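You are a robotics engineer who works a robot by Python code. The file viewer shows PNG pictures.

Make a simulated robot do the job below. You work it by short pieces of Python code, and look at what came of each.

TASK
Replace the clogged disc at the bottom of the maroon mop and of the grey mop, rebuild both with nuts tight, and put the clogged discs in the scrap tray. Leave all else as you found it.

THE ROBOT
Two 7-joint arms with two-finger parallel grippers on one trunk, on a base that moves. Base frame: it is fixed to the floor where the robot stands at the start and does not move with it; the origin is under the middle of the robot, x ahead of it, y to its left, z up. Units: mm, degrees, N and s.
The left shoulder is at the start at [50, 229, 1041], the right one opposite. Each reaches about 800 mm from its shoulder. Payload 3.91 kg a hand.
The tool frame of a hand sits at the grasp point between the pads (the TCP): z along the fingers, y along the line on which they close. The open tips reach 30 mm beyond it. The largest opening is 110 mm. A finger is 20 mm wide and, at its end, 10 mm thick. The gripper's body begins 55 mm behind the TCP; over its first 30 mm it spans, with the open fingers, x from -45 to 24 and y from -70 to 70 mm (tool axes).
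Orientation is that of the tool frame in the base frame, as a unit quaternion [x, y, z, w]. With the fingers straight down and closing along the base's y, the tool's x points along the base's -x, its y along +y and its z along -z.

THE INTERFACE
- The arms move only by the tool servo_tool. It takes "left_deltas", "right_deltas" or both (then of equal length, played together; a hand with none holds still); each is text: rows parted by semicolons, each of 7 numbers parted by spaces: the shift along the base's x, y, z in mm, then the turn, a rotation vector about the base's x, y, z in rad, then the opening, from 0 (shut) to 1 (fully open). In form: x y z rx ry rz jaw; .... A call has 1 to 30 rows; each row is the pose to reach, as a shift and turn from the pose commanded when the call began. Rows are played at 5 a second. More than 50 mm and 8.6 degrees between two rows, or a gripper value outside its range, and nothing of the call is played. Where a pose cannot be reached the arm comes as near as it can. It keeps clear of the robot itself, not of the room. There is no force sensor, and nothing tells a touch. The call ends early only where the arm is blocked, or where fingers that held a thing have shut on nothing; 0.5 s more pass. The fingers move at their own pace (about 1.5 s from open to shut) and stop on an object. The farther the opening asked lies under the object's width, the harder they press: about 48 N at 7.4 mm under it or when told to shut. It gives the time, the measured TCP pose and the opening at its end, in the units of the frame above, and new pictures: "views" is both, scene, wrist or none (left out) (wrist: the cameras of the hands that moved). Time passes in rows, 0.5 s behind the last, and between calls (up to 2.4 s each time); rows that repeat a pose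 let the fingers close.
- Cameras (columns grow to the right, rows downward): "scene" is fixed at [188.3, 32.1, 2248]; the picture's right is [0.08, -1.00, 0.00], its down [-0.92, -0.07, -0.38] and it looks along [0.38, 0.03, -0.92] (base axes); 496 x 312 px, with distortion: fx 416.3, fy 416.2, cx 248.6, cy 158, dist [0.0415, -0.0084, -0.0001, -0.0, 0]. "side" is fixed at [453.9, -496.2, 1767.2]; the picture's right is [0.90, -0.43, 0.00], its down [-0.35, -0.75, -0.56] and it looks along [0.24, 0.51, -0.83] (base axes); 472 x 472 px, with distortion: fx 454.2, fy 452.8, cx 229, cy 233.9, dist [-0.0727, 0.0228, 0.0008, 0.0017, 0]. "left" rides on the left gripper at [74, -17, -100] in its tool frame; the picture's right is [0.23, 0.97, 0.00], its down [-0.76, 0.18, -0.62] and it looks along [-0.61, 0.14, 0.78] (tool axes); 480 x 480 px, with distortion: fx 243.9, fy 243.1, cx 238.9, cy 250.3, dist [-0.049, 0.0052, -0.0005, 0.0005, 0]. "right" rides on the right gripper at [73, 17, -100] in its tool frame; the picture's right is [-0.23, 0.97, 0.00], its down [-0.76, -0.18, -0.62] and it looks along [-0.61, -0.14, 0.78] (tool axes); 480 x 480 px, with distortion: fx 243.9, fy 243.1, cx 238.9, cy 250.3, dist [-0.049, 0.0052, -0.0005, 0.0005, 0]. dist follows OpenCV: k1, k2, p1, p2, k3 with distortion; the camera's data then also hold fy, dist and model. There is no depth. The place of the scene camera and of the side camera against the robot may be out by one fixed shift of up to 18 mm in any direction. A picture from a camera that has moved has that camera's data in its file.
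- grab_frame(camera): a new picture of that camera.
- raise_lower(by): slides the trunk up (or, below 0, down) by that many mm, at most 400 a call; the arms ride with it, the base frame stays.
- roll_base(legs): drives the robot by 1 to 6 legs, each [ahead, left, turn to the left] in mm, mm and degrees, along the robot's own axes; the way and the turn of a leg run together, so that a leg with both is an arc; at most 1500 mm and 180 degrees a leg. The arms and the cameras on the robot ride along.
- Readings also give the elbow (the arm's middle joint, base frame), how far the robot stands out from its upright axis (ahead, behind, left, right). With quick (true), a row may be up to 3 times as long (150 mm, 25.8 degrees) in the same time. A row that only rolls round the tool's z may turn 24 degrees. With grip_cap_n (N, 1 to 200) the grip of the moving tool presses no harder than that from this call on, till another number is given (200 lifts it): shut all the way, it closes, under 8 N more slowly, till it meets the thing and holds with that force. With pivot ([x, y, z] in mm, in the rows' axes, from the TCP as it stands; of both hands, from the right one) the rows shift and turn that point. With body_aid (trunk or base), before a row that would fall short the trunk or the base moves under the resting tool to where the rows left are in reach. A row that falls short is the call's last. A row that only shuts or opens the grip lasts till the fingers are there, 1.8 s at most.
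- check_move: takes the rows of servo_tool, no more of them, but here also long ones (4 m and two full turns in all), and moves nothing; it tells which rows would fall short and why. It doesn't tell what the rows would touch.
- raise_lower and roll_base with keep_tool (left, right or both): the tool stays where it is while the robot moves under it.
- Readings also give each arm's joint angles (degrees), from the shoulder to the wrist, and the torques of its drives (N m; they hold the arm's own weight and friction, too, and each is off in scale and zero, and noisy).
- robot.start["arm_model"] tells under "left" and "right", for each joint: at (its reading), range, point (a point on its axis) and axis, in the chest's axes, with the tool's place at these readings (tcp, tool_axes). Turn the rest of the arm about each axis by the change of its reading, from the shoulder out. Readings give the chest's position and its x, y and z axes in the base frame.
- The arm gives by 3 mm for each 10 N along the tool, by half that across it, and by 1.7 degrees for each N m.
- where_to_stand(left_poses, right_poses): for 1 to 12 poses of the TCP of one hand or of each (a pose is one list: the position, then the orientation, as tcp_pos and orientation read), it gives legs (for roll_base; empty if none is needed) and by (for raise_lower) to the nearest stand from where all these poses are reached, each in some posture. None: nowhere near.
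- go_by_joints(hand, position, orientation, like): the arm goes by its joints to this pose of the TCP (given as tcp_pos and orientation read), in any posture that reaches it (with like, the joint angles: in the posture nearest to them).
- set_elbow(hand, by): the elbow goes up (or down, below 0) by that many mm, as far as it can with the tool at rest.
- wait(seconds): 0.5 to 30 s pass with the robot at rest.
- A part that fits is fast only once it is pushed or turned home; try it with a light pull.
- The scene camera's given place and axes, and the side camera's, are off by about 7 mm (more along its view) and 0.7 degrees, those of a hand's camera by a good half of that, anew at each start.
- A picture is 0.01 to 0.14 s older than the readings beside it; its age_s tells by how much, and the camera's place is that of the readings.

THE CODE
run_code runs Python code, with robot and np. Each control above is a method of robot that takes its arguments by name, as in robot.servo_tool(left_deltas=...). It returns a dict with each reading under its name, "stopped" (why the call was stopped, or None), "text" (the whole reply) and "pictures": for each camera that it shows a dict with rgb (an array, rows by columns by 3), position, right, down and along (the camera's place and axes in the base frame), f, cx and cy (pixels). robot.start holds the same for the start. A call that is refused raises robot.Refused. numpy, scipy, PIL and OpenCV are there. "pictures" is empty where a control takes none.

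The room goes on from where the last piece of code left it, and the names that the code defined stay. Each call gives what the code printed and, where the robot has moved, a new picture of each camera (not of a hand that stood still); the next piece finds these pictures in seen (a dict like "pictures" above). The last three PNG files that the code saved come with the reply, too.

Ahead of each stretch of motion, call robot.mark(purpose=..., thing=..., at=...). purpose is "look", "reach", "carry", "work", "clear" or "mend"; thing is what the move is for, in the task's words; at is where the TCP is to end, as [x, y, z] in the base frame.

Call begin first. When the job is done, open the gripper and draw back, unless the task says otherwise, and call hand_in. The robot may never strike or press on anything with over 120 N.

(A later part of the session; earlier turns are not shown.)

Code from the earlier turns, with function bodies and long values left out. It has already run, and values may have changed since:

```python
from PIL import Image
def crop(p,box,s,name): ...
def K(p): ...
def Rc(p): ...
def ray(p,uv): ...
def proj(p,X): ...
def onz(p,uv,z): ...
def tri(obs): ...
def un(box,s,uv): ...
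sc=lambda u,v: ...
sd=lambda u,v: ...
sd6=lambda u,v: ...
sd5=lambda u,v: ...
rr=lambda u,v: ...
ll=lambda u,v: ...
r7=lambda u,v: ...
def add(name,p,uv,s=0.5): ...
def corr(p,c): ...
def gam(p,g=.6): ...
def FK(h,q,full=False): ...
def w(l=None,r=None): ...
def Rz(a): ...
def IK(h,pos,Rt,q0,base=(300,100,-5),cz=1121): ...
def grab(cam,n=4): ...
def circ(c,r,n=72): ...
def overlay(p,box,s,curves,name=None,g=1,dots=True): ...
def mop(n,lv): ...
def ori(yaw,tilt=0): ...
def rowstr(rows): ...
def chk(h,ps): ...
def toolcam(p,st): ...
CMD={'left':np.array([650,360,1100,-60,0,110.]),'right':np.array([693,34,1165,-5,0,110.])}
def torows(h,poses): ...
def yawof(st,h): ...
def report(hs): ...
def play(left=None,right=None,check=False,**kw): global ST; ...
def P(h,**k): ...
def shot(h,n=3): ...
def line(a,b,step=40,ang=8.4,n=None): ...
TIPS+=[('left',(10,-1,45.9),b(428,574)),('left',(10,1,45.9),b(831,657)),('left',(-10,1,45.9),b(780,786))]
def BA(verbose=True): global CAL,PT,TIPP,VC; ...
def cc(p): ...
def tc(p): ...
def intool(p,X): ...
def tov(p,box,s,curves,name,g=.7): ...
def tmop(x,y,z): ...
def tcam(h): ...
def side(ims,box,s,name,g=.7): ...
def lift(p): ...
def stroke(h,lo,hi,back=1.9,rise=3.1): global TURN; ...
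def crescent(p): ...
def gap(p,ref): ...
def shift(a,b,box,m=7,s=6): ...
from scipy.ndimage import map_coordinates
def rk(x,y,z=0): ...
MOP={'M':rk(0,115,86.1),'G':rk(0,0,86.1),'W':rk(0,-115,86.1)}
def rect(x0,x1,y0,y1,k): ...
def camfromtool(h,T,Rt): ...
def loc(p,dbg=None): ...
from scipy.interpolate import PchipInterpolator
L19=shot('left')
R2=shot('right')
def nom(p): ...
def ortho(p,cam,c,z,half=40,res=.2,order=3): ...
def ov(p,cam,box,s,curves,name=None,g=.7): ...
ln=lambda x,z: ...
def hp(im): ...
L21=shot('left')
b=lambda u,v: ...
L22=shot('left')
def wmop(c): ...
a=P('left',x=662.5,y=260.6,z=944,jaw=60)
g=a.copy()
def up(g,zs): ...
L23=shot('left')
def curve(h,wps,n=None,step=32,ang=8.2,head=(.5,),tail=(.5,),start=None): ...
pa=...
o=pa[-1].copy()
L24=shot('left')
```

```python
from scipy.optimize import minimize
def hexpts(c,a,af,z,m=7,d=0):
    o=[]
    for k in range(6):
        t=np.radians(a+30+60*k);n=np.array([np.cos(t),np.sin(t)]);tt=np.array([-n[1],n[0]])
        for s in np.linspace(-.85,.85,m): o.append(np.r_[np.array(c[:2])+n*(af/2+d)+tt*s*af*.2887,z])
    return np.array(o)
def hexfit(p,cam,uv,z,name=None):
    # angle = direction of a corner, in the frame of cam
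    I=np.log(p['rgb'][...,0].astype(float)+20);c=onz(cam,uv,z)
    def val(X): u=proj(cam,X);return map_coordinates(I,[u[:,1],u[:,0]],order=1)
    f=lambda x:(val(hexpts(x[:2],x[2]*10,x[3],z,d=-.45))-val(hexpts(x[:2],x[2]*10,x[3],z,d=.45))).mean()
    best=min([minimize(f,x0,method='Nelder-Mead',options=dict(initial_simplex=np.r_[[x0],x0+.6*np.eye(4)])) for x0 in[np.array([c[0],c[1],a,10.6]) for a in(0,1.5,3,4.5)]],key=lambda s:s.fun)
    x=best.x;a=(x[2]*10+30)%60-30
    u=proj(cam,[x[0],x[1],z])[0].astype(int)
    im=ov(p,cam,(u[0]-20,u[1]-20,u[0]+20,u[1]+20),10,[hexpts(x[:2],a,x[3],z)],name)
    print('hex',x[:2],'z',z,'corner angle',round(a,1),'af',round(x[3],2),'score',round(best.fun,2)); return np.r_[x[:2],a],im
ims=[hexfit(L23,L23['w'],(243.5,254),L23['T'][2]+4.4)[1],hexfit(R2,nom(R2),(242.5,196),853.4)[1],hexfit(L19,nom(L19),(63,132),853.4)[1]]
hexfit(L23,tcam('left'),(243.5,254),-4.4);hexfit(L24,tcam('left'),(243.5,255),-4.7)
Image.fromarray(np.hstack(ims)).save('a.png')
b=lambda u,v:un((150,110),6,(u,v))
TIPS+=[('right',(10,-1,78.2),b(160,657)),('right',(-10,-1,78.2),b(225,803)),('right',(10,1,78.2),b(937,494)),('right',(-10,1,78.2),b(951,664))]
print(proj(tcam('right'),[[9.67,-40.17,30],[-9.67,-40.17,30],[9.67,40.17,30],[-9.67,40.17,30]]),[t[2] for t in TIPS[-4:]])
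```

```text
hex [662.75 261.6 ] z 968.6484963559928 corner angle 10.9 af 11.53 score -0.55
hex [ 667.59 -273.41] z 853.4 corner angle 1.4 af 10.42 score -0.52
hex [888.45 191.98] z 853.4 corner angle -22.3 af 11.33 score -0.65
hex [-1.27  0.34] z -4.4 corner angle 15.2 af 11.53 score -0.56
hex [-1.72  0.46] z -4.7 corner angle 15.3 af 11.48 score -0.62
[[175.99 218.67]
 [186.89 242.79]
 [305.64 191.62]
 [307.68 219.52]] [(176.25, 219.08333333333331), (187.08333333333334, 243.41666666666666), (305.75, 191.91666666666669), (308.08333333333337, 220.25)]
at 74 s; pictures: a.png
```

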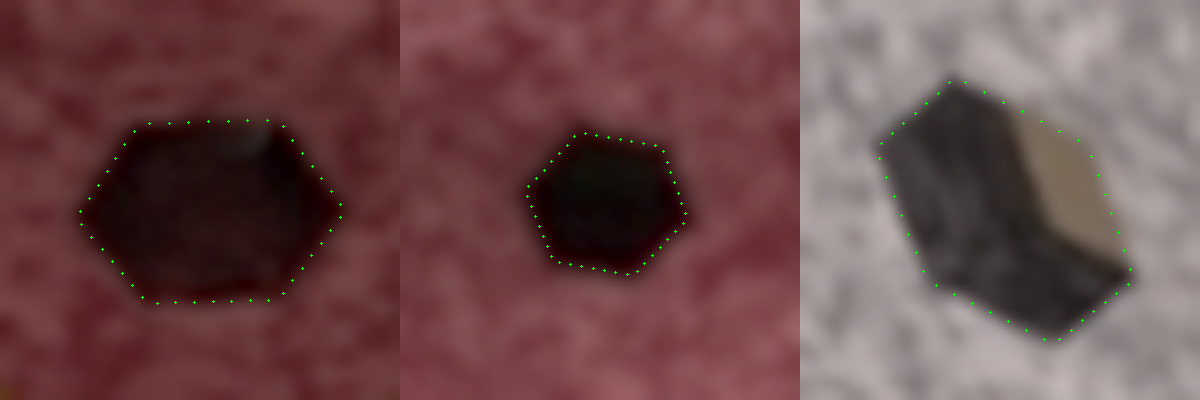

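```python
robot.mark(purpose='reach',thing='clogged disc of the maroon mop',at=[662.7,260.3,932])
lp=curve('left',[[797,140,922,86,0,66],[765,180,995,86,0,72],[690,252,1015,86,0,76],[662.7,260.3,985,86,0,76],[662.7,260.3,932,86,0,76]],step=34,tail=(.7,.35))
rp=curve('right',[[667.6,-273.6,874,-5,0,76]],n=len(lp))
play(left=lp,right=rp)
L25=shot('left');R3=shot('right');print(loc(L25),L25['T'])
ov(L25,L25['w'],(175,155,315,300),7,[wmop(MOP['M'])[i] for i in(0,6,7)],'a.png')
h,_=hexfit(R3,tcam('right'),(245,223),20.6)
ov(R3,tcam('right'),(165,155,325,285),6,[circ([0,0,20.6],29.5),circ([0,0,32.6],29.5)],'b.png');
```

```text
left cmd [662.7 260.3 932.   86.    0.   76. ] tcp [663.4, 261.8, 932.0] err [ 0.7  1.5 -0. ] rot err [-0.24  0.09  0.03] w 75.1 
   q [136.2, 31.4, -124.5, 121.5, 121.7, -66.8, 162.2] tq [10.46, 0.03, 4.49, -2.6, 0.15, 0.05, 0.03]
right cmd [ 667.6 -273.6  874.    -5.     0.    76. ] tcp [668.4, -273.4, 873.3] err [ 0.8  0.2 -0.7] rot err [0.01 0.34 0.3 ] w 75.6 
   q [117.7, 78.4, -117.3, 105.6, -84.7, 88.7, -154.2] tq [8.89, -4.98, 6.4, -0.5, 0.06, 0.1, 0.04]
   t 76.7 chest [301.3, 176.6, 1040.7] stopped None
(array([-1.45, -0.33,  0.78, -0.03,  0.06,  0.08]), 100, 0.2) [661.25 259.97 932.78]
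hex [-0.82  1.09] z 20.6 corner angle -4.5 af 10.68 score -0.53
at 77 s; pictures: scene, right, left, side, a.png, b.png
```

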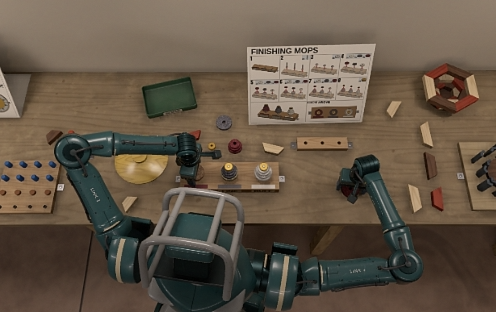

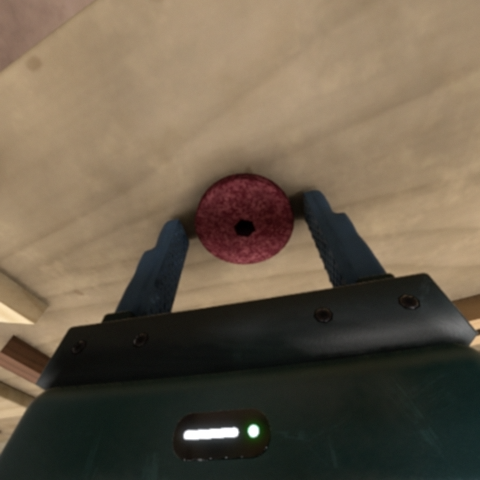

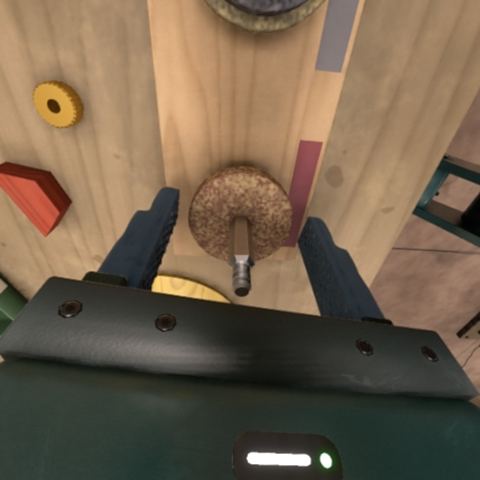

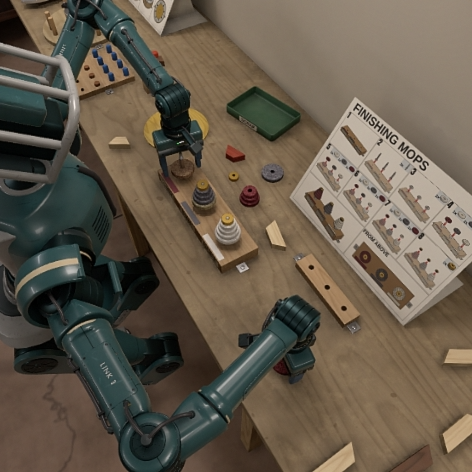

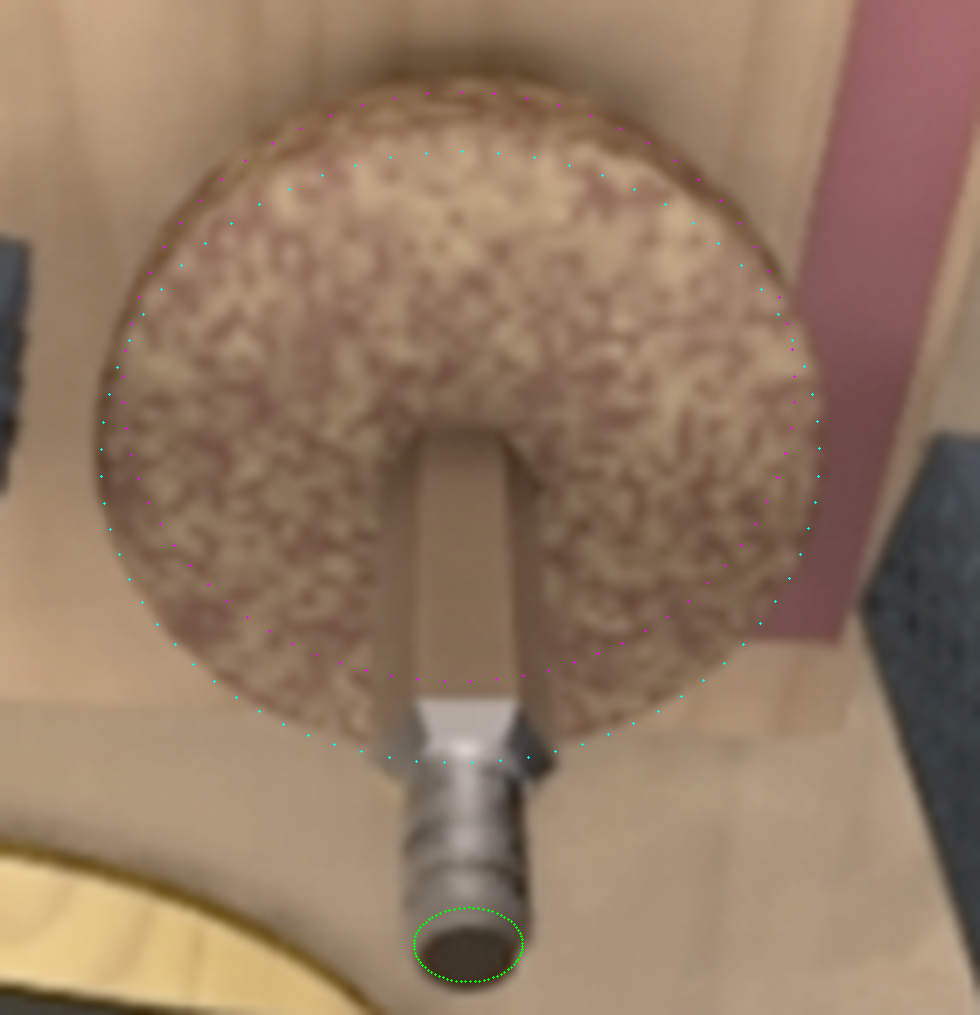

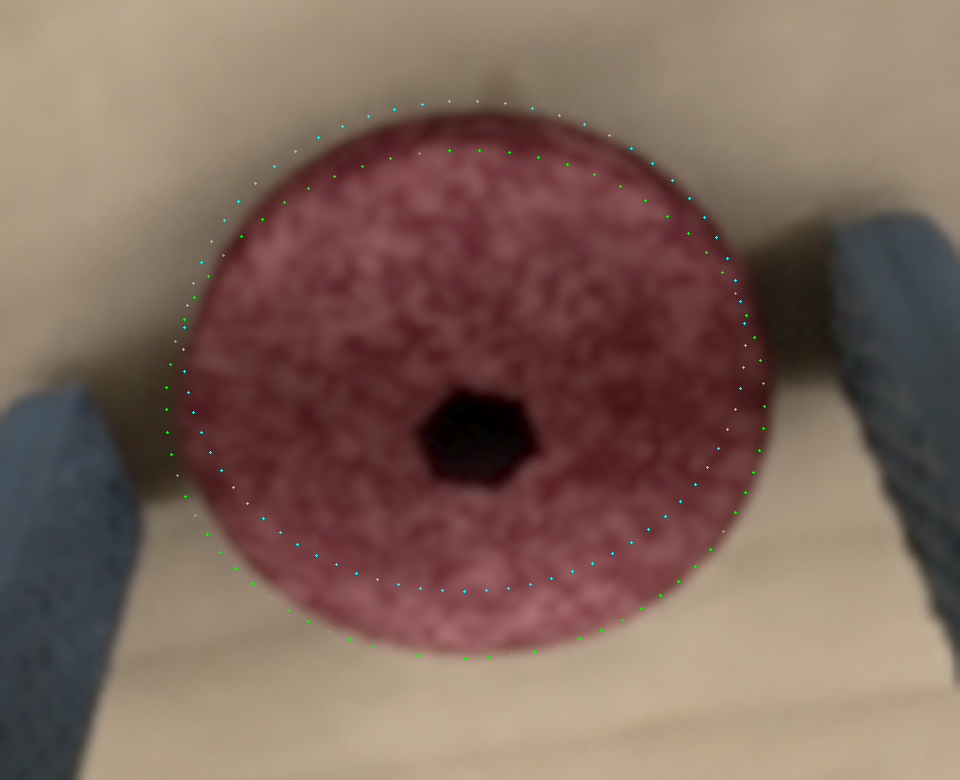

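```python
robot.mark(purpose='work',thing='clogged disc of the maroon mop',at=[663.6,260.3,1003])
a=P('left',x=663.6,jaw=70); g=a.copy(); g[5]=0
ar=P('right',dx=.8,dy=1,jaw=70); gr=ar.copy(); gr[5]=0
play(left=[a,g]+up(g,[936,944,956,970,984,996,1003]),right=[ar,gr]+up(gr,[878,886,898,912,926,938,945]))
L26=shot('left');R4=shot('right');print(loc(L26),L26['T'])
h,im=hexfit(R4,tcam('right'),(244,226),20.6)
crop(gam(grab('side')),(140,110,230,200),9,'b.png')
```

```text
left cmd [ 663.6  260.3 1003.    86.     0.     0. ] tcp [662.0, 260.1, 1002.9] err [-1.6 -0.2 -0.1] rot err [-0.24  0.09  0.03] w 58.3 
   q [141.4, 32.9, -118.3, 115.9, 129.9, -77.4, 158.3] tq [10.28, 0.2, 4.81, -3.53, 0.08, 0.09, 0.12]
right cmd [ 668.4 -272.6  945.    -5.     0.     0. ] tcp [669.2, -271.7, 944.0] err [ 0.8  0.9 -1. ] rot err [-0.1   0.23  0.3 ] w 57.7 
   q [122.6, 76.5, -110.7, 103.0, -80.2, 99.3, -154.1] tq [9.38, -4.74, 6.24, -0.17, -0.1, -0.06, 0.06]
   t 79.9 chest [301.4, 176.5, 1040.6] stopped None
(array([ 0.72, -0.17,  0.77, -0.39,  1.1 ,  0.08]), 133, 0.15) [ 664.32  260.13 1003.77]
hex [-0.04 -2.47] z 20.6 corner angle 24.1 af 6.38 score -0.38
at 80 s; pictures: scene, right, left, side, b.png
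```

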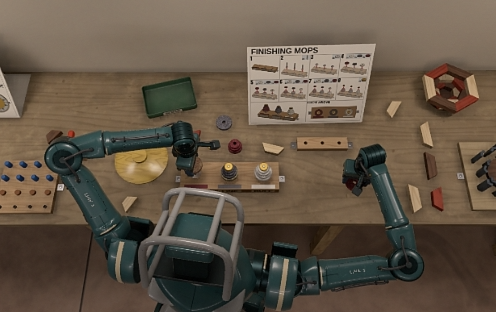

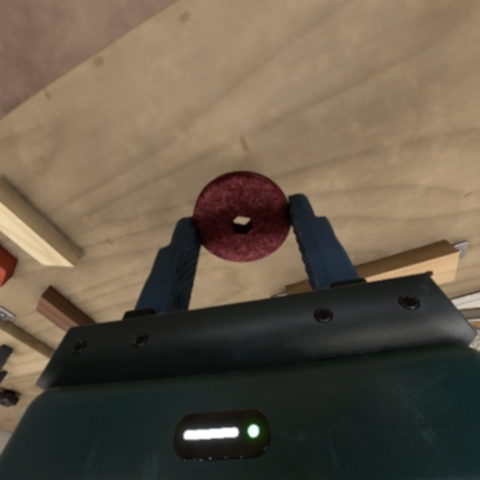

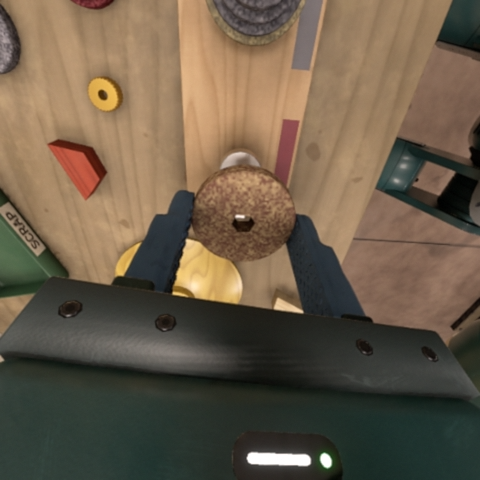

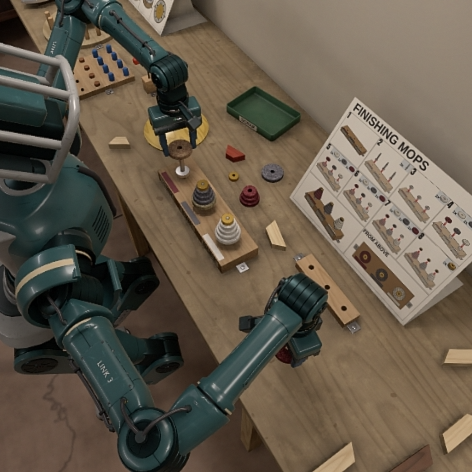

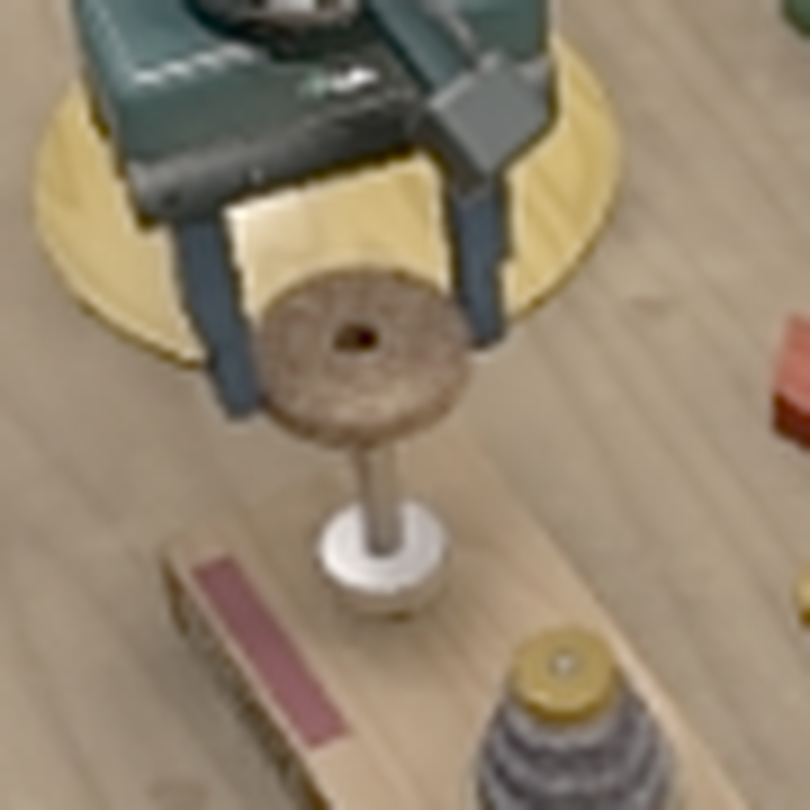

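```python
lp=curve('left',[[690,280,1012,80,0,0],[850,405,985,45,0,0],[934,452,915,22,0,0],[934,452,877,22,0,0]],step=38,tail=(.6,.3),n=14)
rp=curve('right',[[672,-180,1005,-4,0,0],[680,-40,1030,-2,0,0],[672,150,1028,1,0,0],[663,260,1005,3,0,0]],step=42,tail=(.7,.4,.15))
print(len(lp),len(rp));play(left=lp,right=rp,check=True)
```

```text
14 16
16 every row is in reach
at 80 s; pictures: scene, side
```

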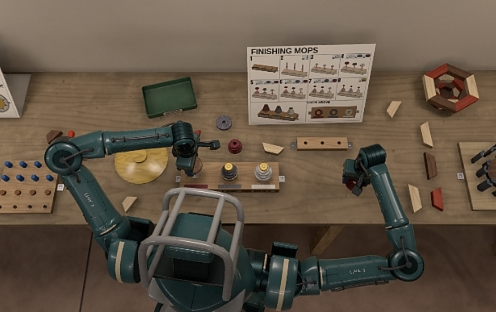

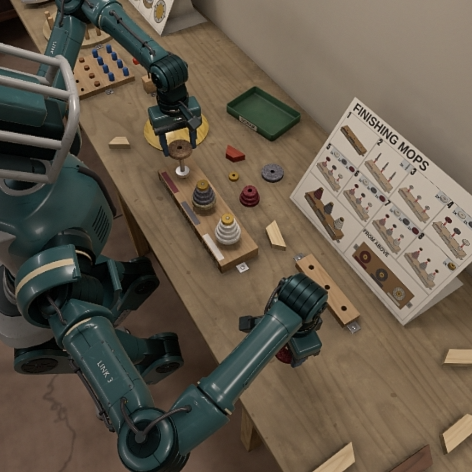

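```python
lp=curve('left',[[690,280,1012,80,0,0],[850,405,985,45,0,0],[934,452,915,22,0,0],[934,452,877,22,0,0]],step=38,tail=(.6,.3),n=16)
robot.mark(purpose='carry',thing='clogged disc to the scrap tray, new disc to the maroon mop',at=[934,452,877])
play(left=lp,right=rp)
L27=shot('left');R5=shot('right');print(loc(R5,'c.png'),R5['T'])
crop(gam(R5),(185,140,305,270),8,'a.png')
crop(gam(grab('side')),(140,110,230,200),9,'b.png')
```

```text
left cmd [934. 452. 877.  22.   0.   0.] tcp [934.5, 451.9, 877.5] err [ 0.5 -0.1  0.5] rot err [ 0.02 -0.11  0.01] w 58.3 
   q [104.7, 33.1, -118.4, 51.8, 112.3, -82.3, 40.9] tq [15.28, -1.09, 4.52, -2.25, 0.05, 0.14, 0.04]
right cmd [ 663.  260. 1005.    3.    0.    0.] tcp [662.5, 260.8, 1003.6] err [-0.5  0.8 -1.4] rot err [ 0.    0.   -0.02] w 57.7 
   q [124.4, -5.1, -98.1, 83.1, -54.4, 84.3, -104.0] tq [13.06, 4.65, 4.99, -2.61, -0.11, -0.17, 0.1]
   t 83.6 chest [301.2, 176.3, 1040.6] stopped None
(array([-3.27, -0.11, -0.38,  0.32, -0.29,  0.05]), 249, 0.1) [ 659.73  259.89 1004.62]
at 84 s; pictures: scene, right, left, side, c.png, a.png, b.png
```

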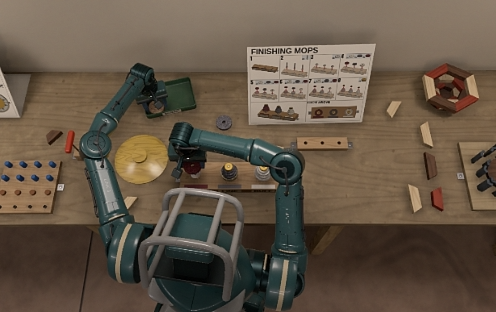

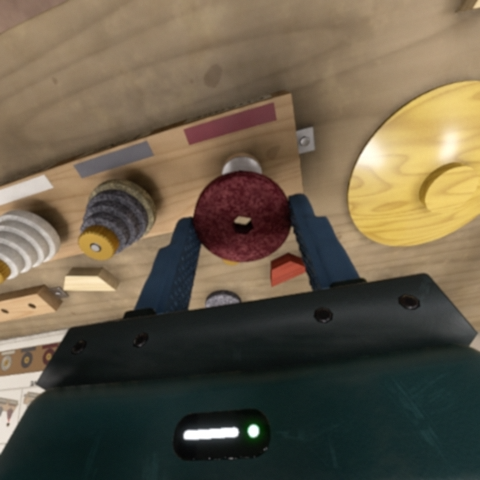

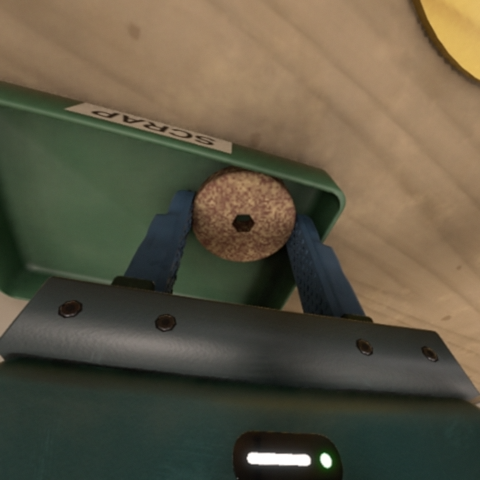

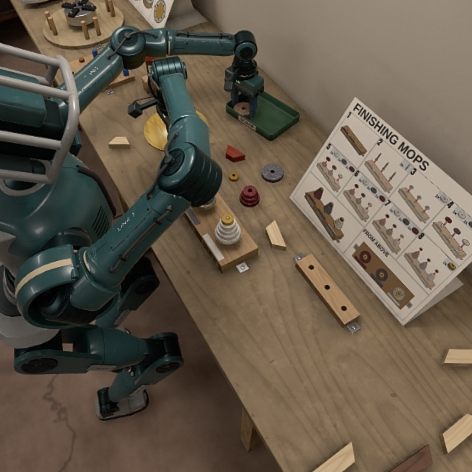

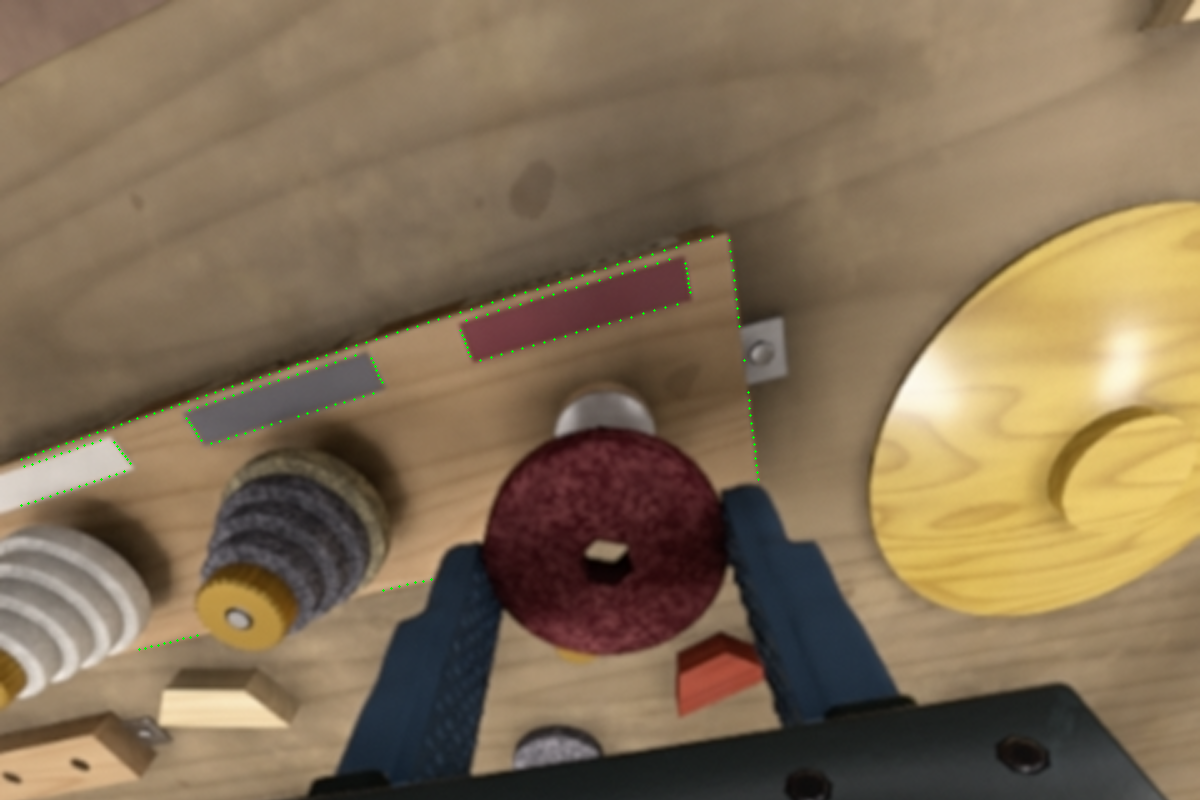

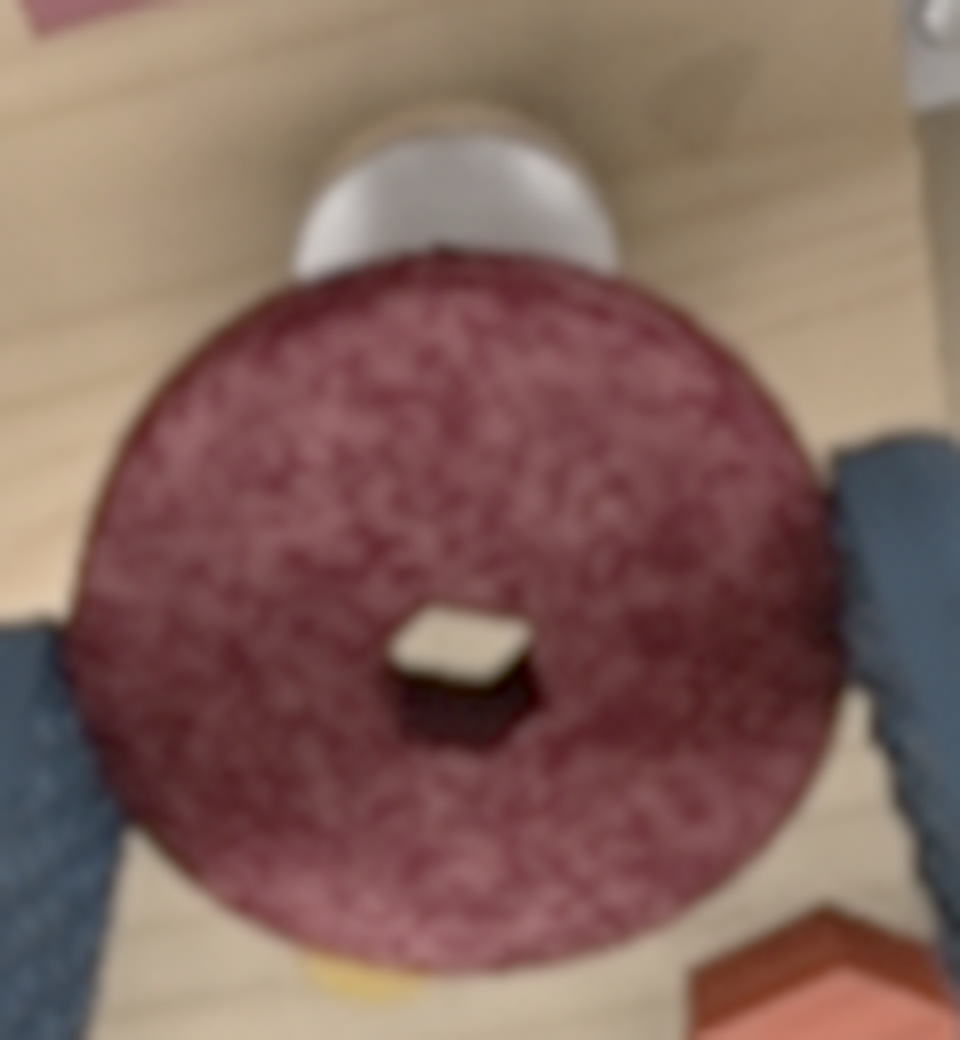

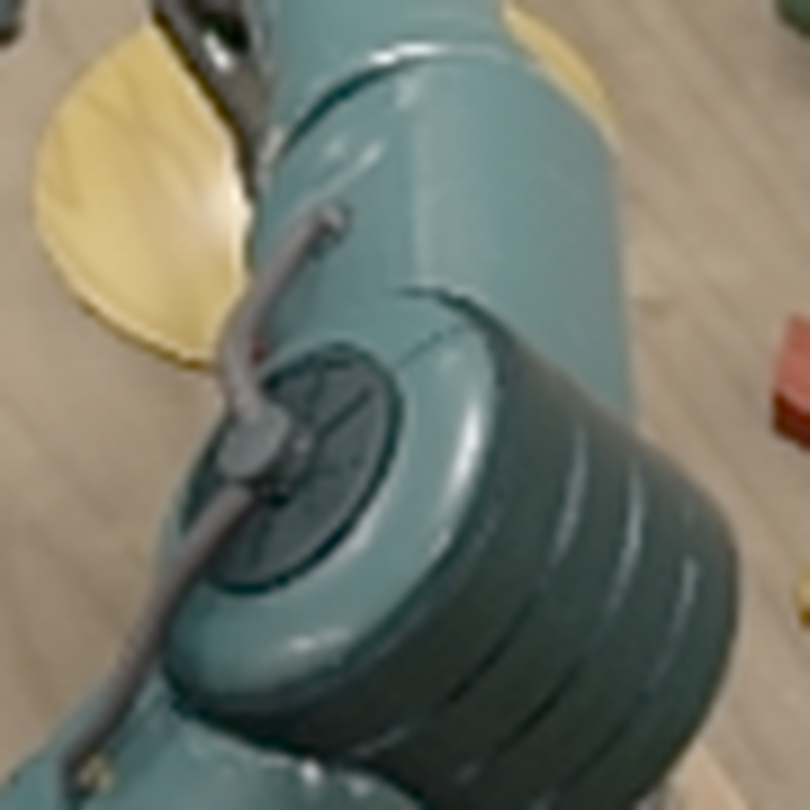

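```python
hp5=un((185,140),8,(463,677))
print(onz(tcam('right'),hp5,20.6),onz(R5['w'],hp5,R5['T'][2]-20.6),MOP['M'])
print(proj(R5['w'],MOP['G']),un((0,0),2.5,(238,618)))
m=MOP['M']
ov(R5,R5['w'],(205,140,285,240),9,[circ([m[0],m[1],900.6],17),circ(m,3.2),circ(m-[0,0,1],4)],'a.png')
ov(L26,nom(L26),(205,140,285,240),9,[circ([m[0],m[1],900.6],17),circ(m,3.2),circ(m-[0,0,1],4)],'b.png');
```

```text
[ 1.94  0.7  20.6 ] [657.86 260.6  984.02] [662.64 259.9  961.58]
[[ 95.77 247.67]] (94.9, 246.9)
at 84 s; pictures: a.png, b.png
```

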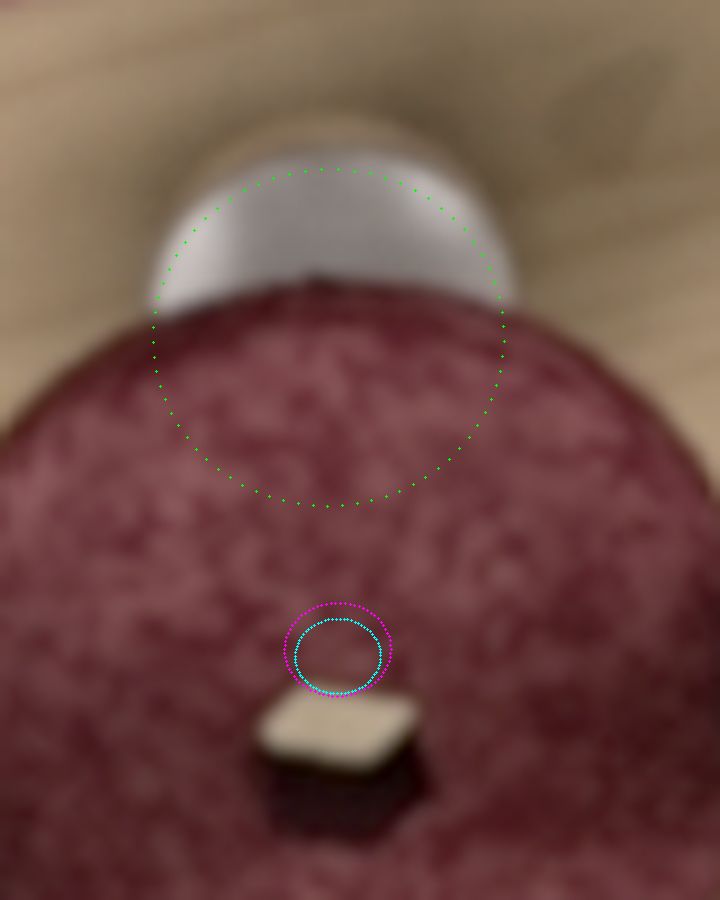

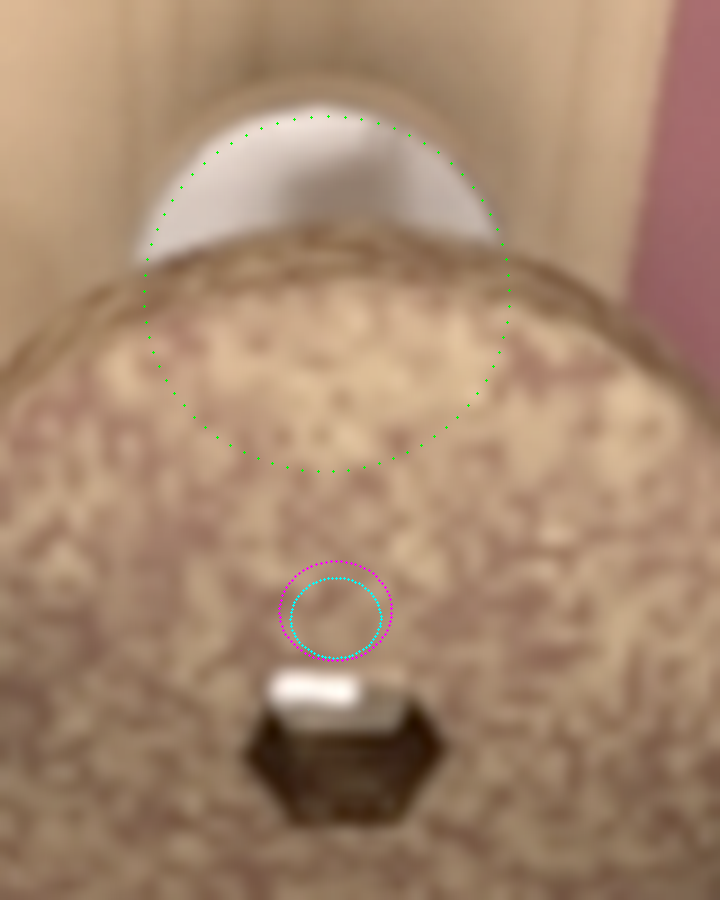

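```python
robot.mark(purpose='carry',thing='new disc of the maroon mop',at=[667,259.7,933])
o=P('left',z=876,jaw=68)
lp=[P('left',z=876),o,o]+curve('left',[[934,452,915,22,0,68],[905,425,960,38,0,68]],start=o)
play(left=lp,right=curve('right',[P('right',dx=4,dy=-.3,z=997)],n=4))
R6=shot('right');print(loc(R6),R6['T'],onz(R6['w'],hp5,R6['T'][2]-20.6))
ov(R6,R6['w'],(205,140,285,240),9,[circ([m[0],m[1],900.6],17.5),circ(m,3.2),circ(m-[0,0,1],4)],'a.png');
```

```text
left cmd [905. 425. 960.  38.   0.  68.] tcp [904.5, 425.0, 957.8] err [-0.5  0.  -2.2] rot err [0.22 0.07 0.28] w 68.2 
   q [115.5, 34.7, -118.5, 61.6, 114.3, -88.9, 64.5] tq [15.39, -1.24, 5.05, -2.51, 0.08, 0.0, 0.04]
right cmd [667.  259.7 997.    3.    0.    0. ] tcp [666.8, 259.7, 996.0] err [-0.2  0.  -1. ] rot err [ 0.    0.   -0.02] w 57.7 
   q [123.4, -5.2, -98.8, 82.9, -55.2, 83.7, -104.4] tq [13.08, 4.3, 5.13, -2.64, -0.08, -0.06, 0.08]
   t 85.5 chest [301.4, 176.5, 1040.6] stopped None
(array([-1.98, -0.95, -0.67,  0.38, -0.34,  0.07]), 243, 0.1) [665.02 258.75 996.33] [663.17 259.48 975.73]
at 86 s; pictures: scene, right, left, side, a.png
```

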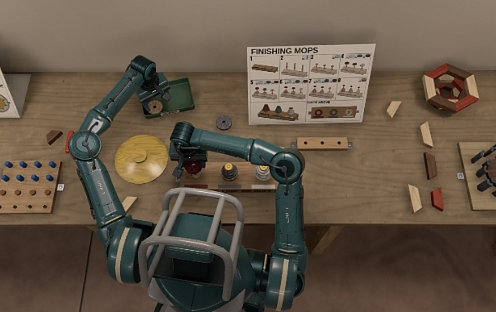

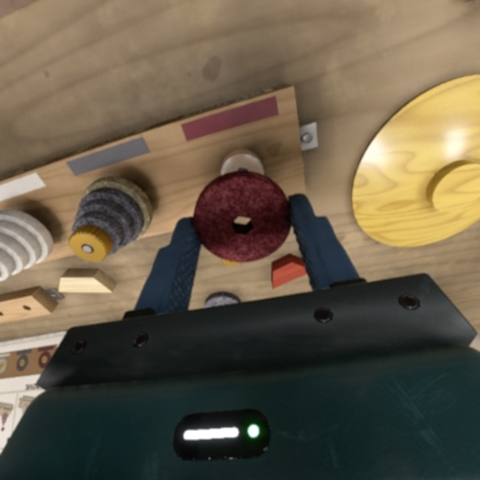

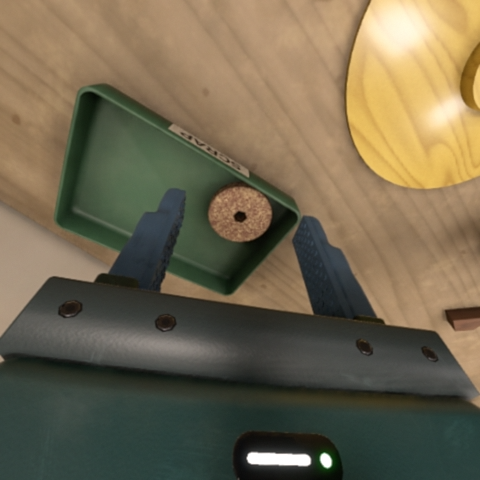

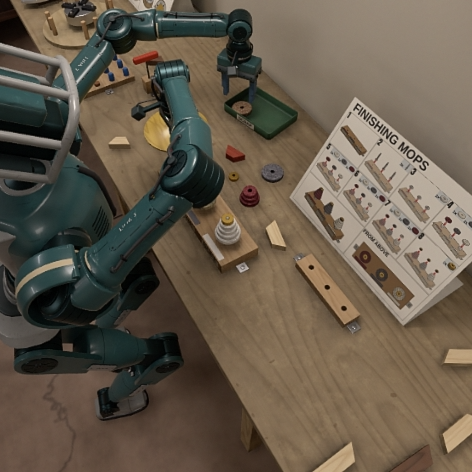

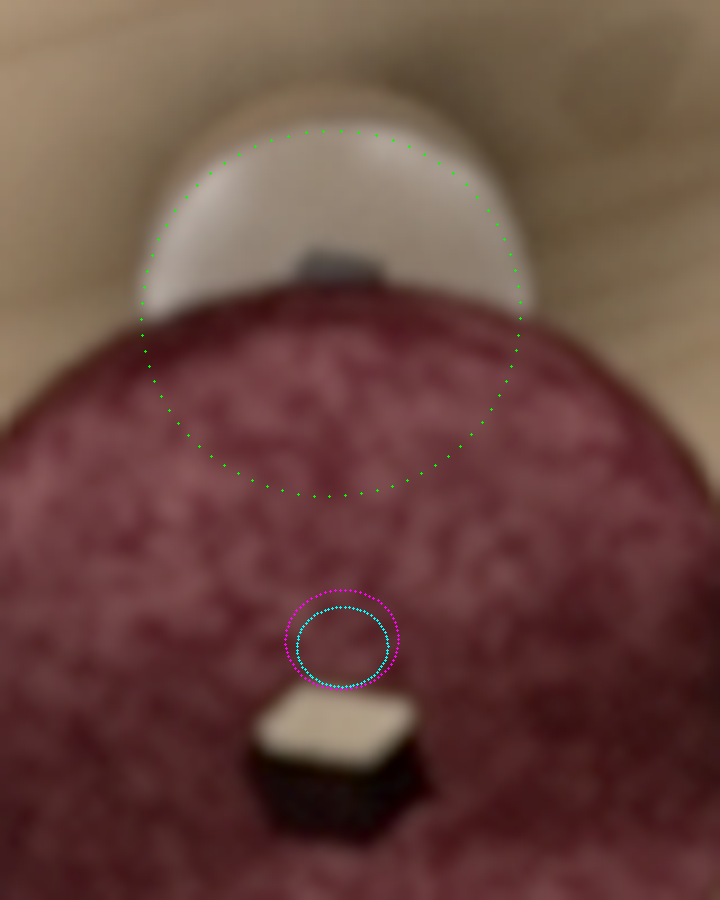

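```python
a=P('right',dx=-.7,dy=.6,z=995)
play(right=[a]+up(a,[992,989,985]))
R7=shot('right');print(loc(R7),R7['T'],onz(R7['w'],hp5,R7['T'][2]-20.6))
ov(R7,R7['w'],(205,140,285,240),8,[circ([m[0],m[1],900.6],17.5),circ(m,3.2)],'a.png');
```

```text
right cmd [666.3 260.3 985.    3.    0.    0. ] tcp [666.4, 259.7, 982.8] err [ 0.1 -0.6 -2.2] rot err [ 0.    0.   -0.02] w 57.7 
   q [122.5, -5.2, -99.5, 84.3, -56.1, 82.3, -103.6] tq [12.4, 3.63, 4.69, -2.91, -0.11, -0.12, 0.12]
   t 86.8 chest [301.4, 176.5, 1040.6] stopped None
(array([-2.86, -1.61,  0.04,  0.38, -0.52,  0.09]), 220, 0.1) [663.44 258.69 985.04] [661.64 259.43 964.44]
at 87 s; pictures: scene, right, side, a.png
```

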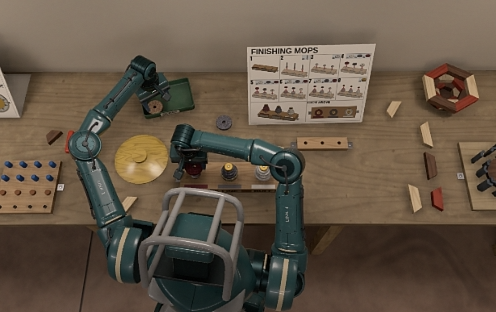

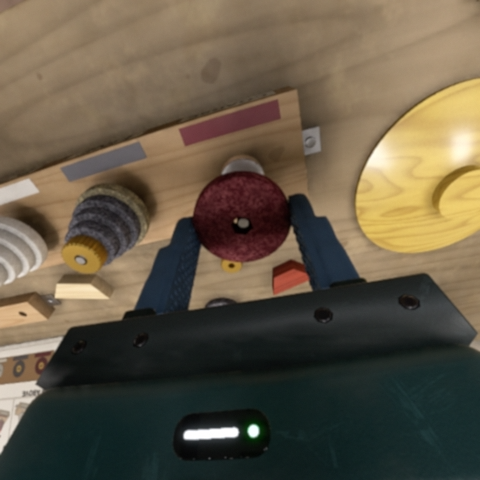

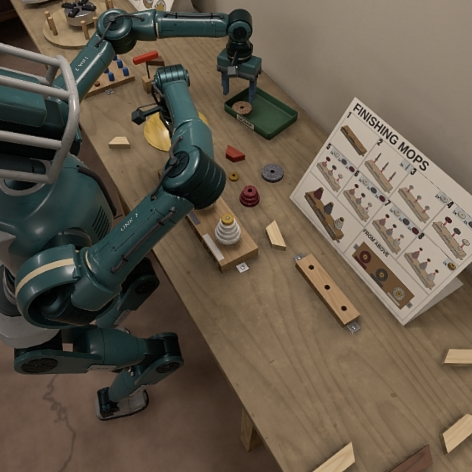

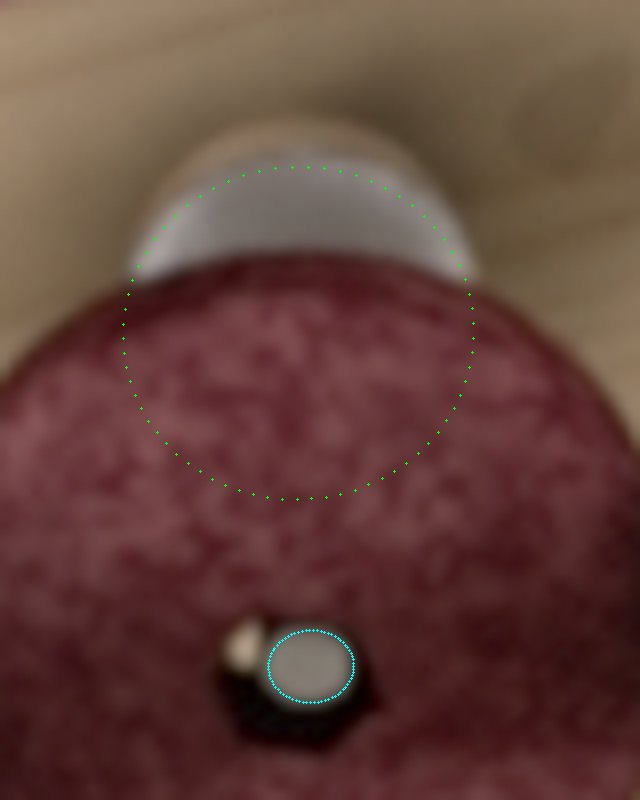

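```python
a=P('right',dx=.6,dy=.6,z=983)
play(right=[a]+up(a,[980,977,973]))
R8=shot('right');e=loc(R8);sl=shift(R7,R8,(215,176,270,205));print(e,sl)
if e[0][2]<1.8 and abs(sl[1])<1:
    play(right=up(a,[966,956,946,938,934.5,933]))
    R9=shot('right');print(loc(R9),shift(R7,R9,(215,176,270,205)))
    side([R8,R9],(185,150,305,310),5,'a.png')
```

```text
right cmd [666.9 260.9 973.    3.    0.    0. ] tcp [667.1, 260.9, 977.0] err [ 0.2 -0.   4. ] rot err [ 0.11  0.12 -0.02] w 58.5 
   q [121.8, -5.4, -99.8, 84.2, -56.6, 81.8, -103.5] tq [9.46, 1.99, 1.8, -1.47, -0.53, -0.27, 0.0]
   t 88.0 chest [301.1, 175.1, 1040.1] stopped None
(array([-2.5 , -1.34,  2.1 ,  0.23, -0.18,  0.07]), 204, 0.1) [0.17 1.33]
at 88 s; pictures: scene, right, side
```

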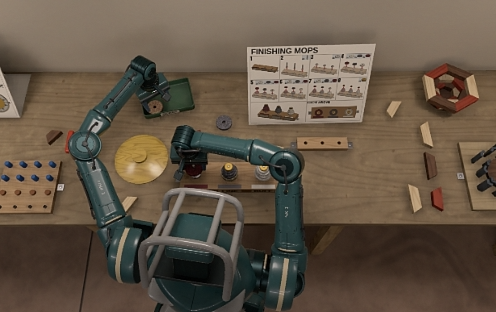

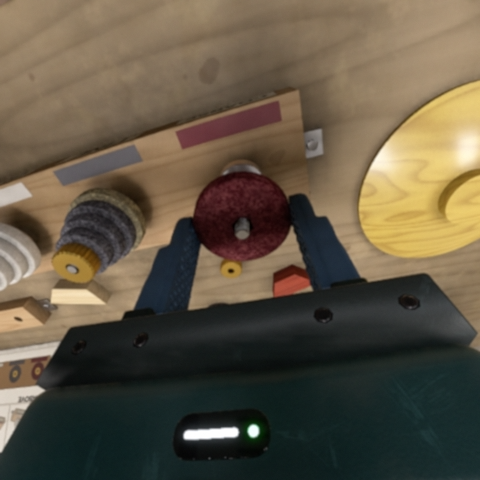

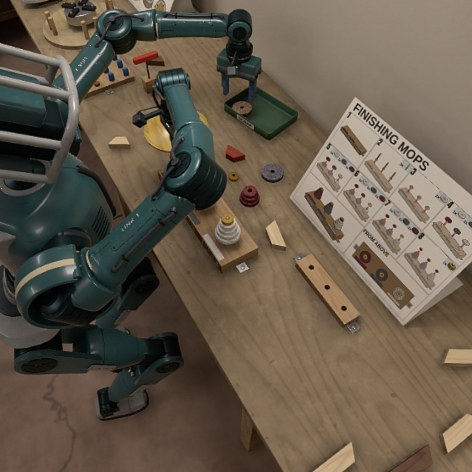

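```python
def hexcorn(c,a,af,z): return np.array([[c[0]+af*.57735*np.cos(np.radians(a+60*k)),c[1]+af*.57735*np.sin(np.radians(a+60*k)),z] for k in range(6)])
b=lambda u,v:un((175,155),7,(u,v))
for z in (943,944,945,946):
    A=onz(L25['w'],b(414,701),z);B=onz(L25['w'],b(519,698),z);print(z,A,B,np.degrees(np.arctan2(*(A-B)[[1,0]])),np.linalg.norm(A-B))
crop(gam(L25),(220,205,265,300),13,'a.png');side([R7,R8],(220,205,265,250),14,'b.png',.5)
o1=ortho(R5,R5['w'],(657.86,260.6),984,10,.04);o2=ortho(L25,L25['w'],(662.6,260),945,10,.04);o3=ortho(R6,R6['w'],(662.6,260),900.6,10,.04)
Image.fromarray(gam({'rgb':np.hstack([o1,o2,o3])})).save('c.png')
```

```text
943 [666.46 257.1  943.  ] [659.66 255.79 943.  ] 10.8698871411862 6.929805684757193
944 [666.57 256.28 944.  ] [659.84 254.99 944.  ] 10.869887141186263 6.850193025244704
945 [666.68 255.46 945.  ] [660.03 254.19 945.  ] 10.869887141186146 6.770580365732328
946 [666.78 254.65 946.  ] [660.21 253.39 946.  ] 10.869887141186025 6.690967706219951
at 88 s; pictures: a.png, b.png, c.png
```

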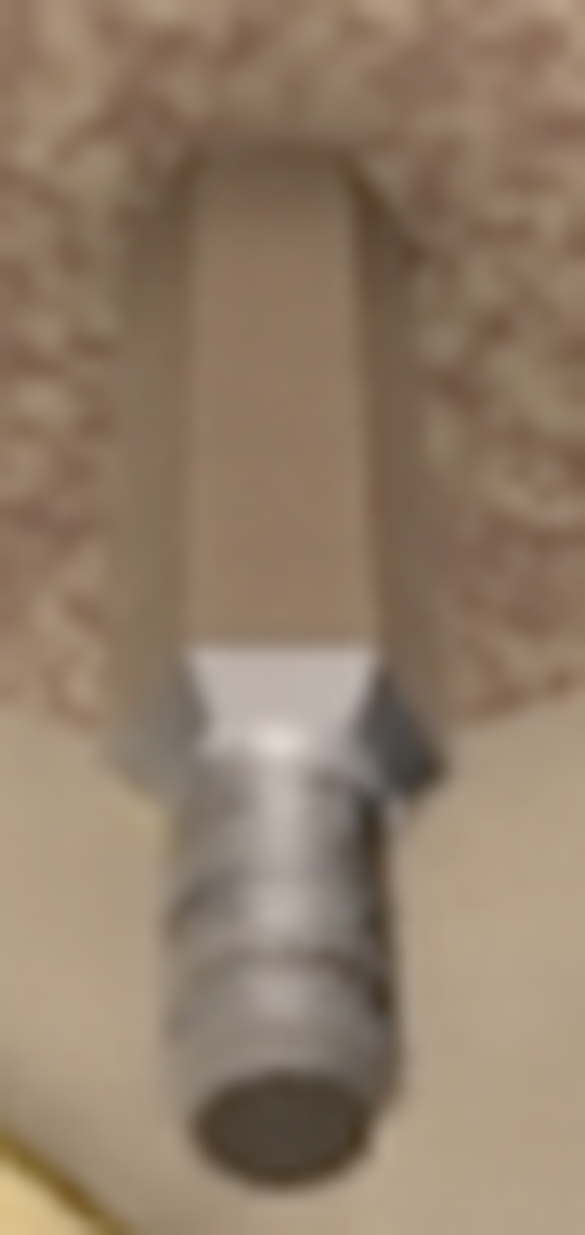

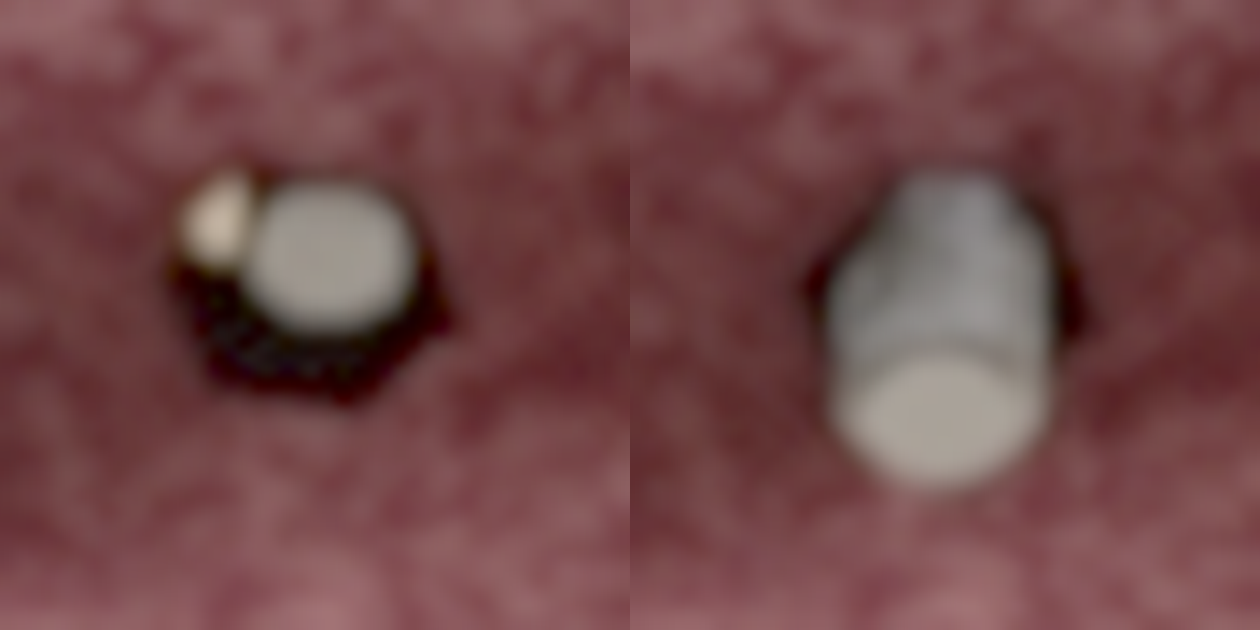

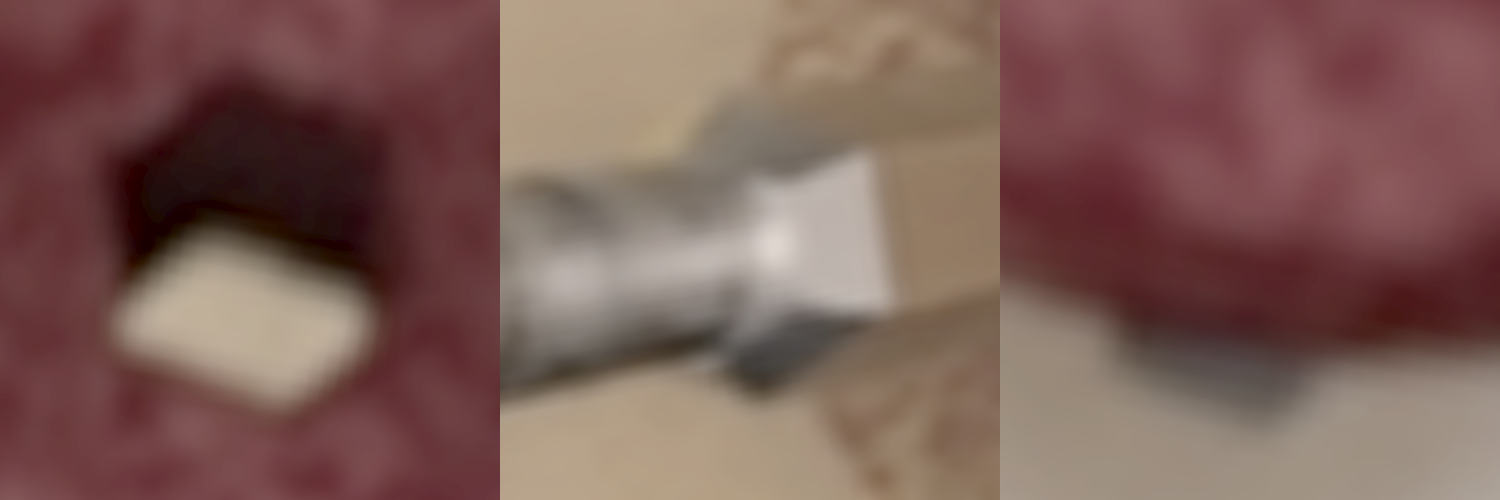

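```python
robot.mark(purpose='work',thing='new disc of the maroon mop',at=[667,260.9,933])
play(right=[P('right',z=974,yaw=5),P('right',z=973.5,yaw=8),P('right',z=972,yaw=6.5)])
R9=shot('right');print(loc(R9),shift(R7,R9,(215,176,270,205)))
side([R8,R9],(185,150,305,280),5,'a.png')
```

```text
right cmd [666.9 260.9 972.    6.5   0.    0. ] tcp [667.5, 260.8, 972.9] err [ 0.6 -0.1  0.9] rot err [0.1  0.24 0.27] w 58.5 
   q [120.8, -5.4, -99.6, 84.6, -57.6, 81.9, -106.7] tq [12.63, 3.91, 4.5, -3.29, -0.39, -0.11, 0.1]
   t 89.0 chest [301.5, 175.3, 1040.0] stopped None
(array([-2.48, -1.1 ,  1.76,  0.27, -0.23,  0.85]), 200, 0.1) [0.17 1.33]
at 89 s; pictures: scene, right, side, a.png
```

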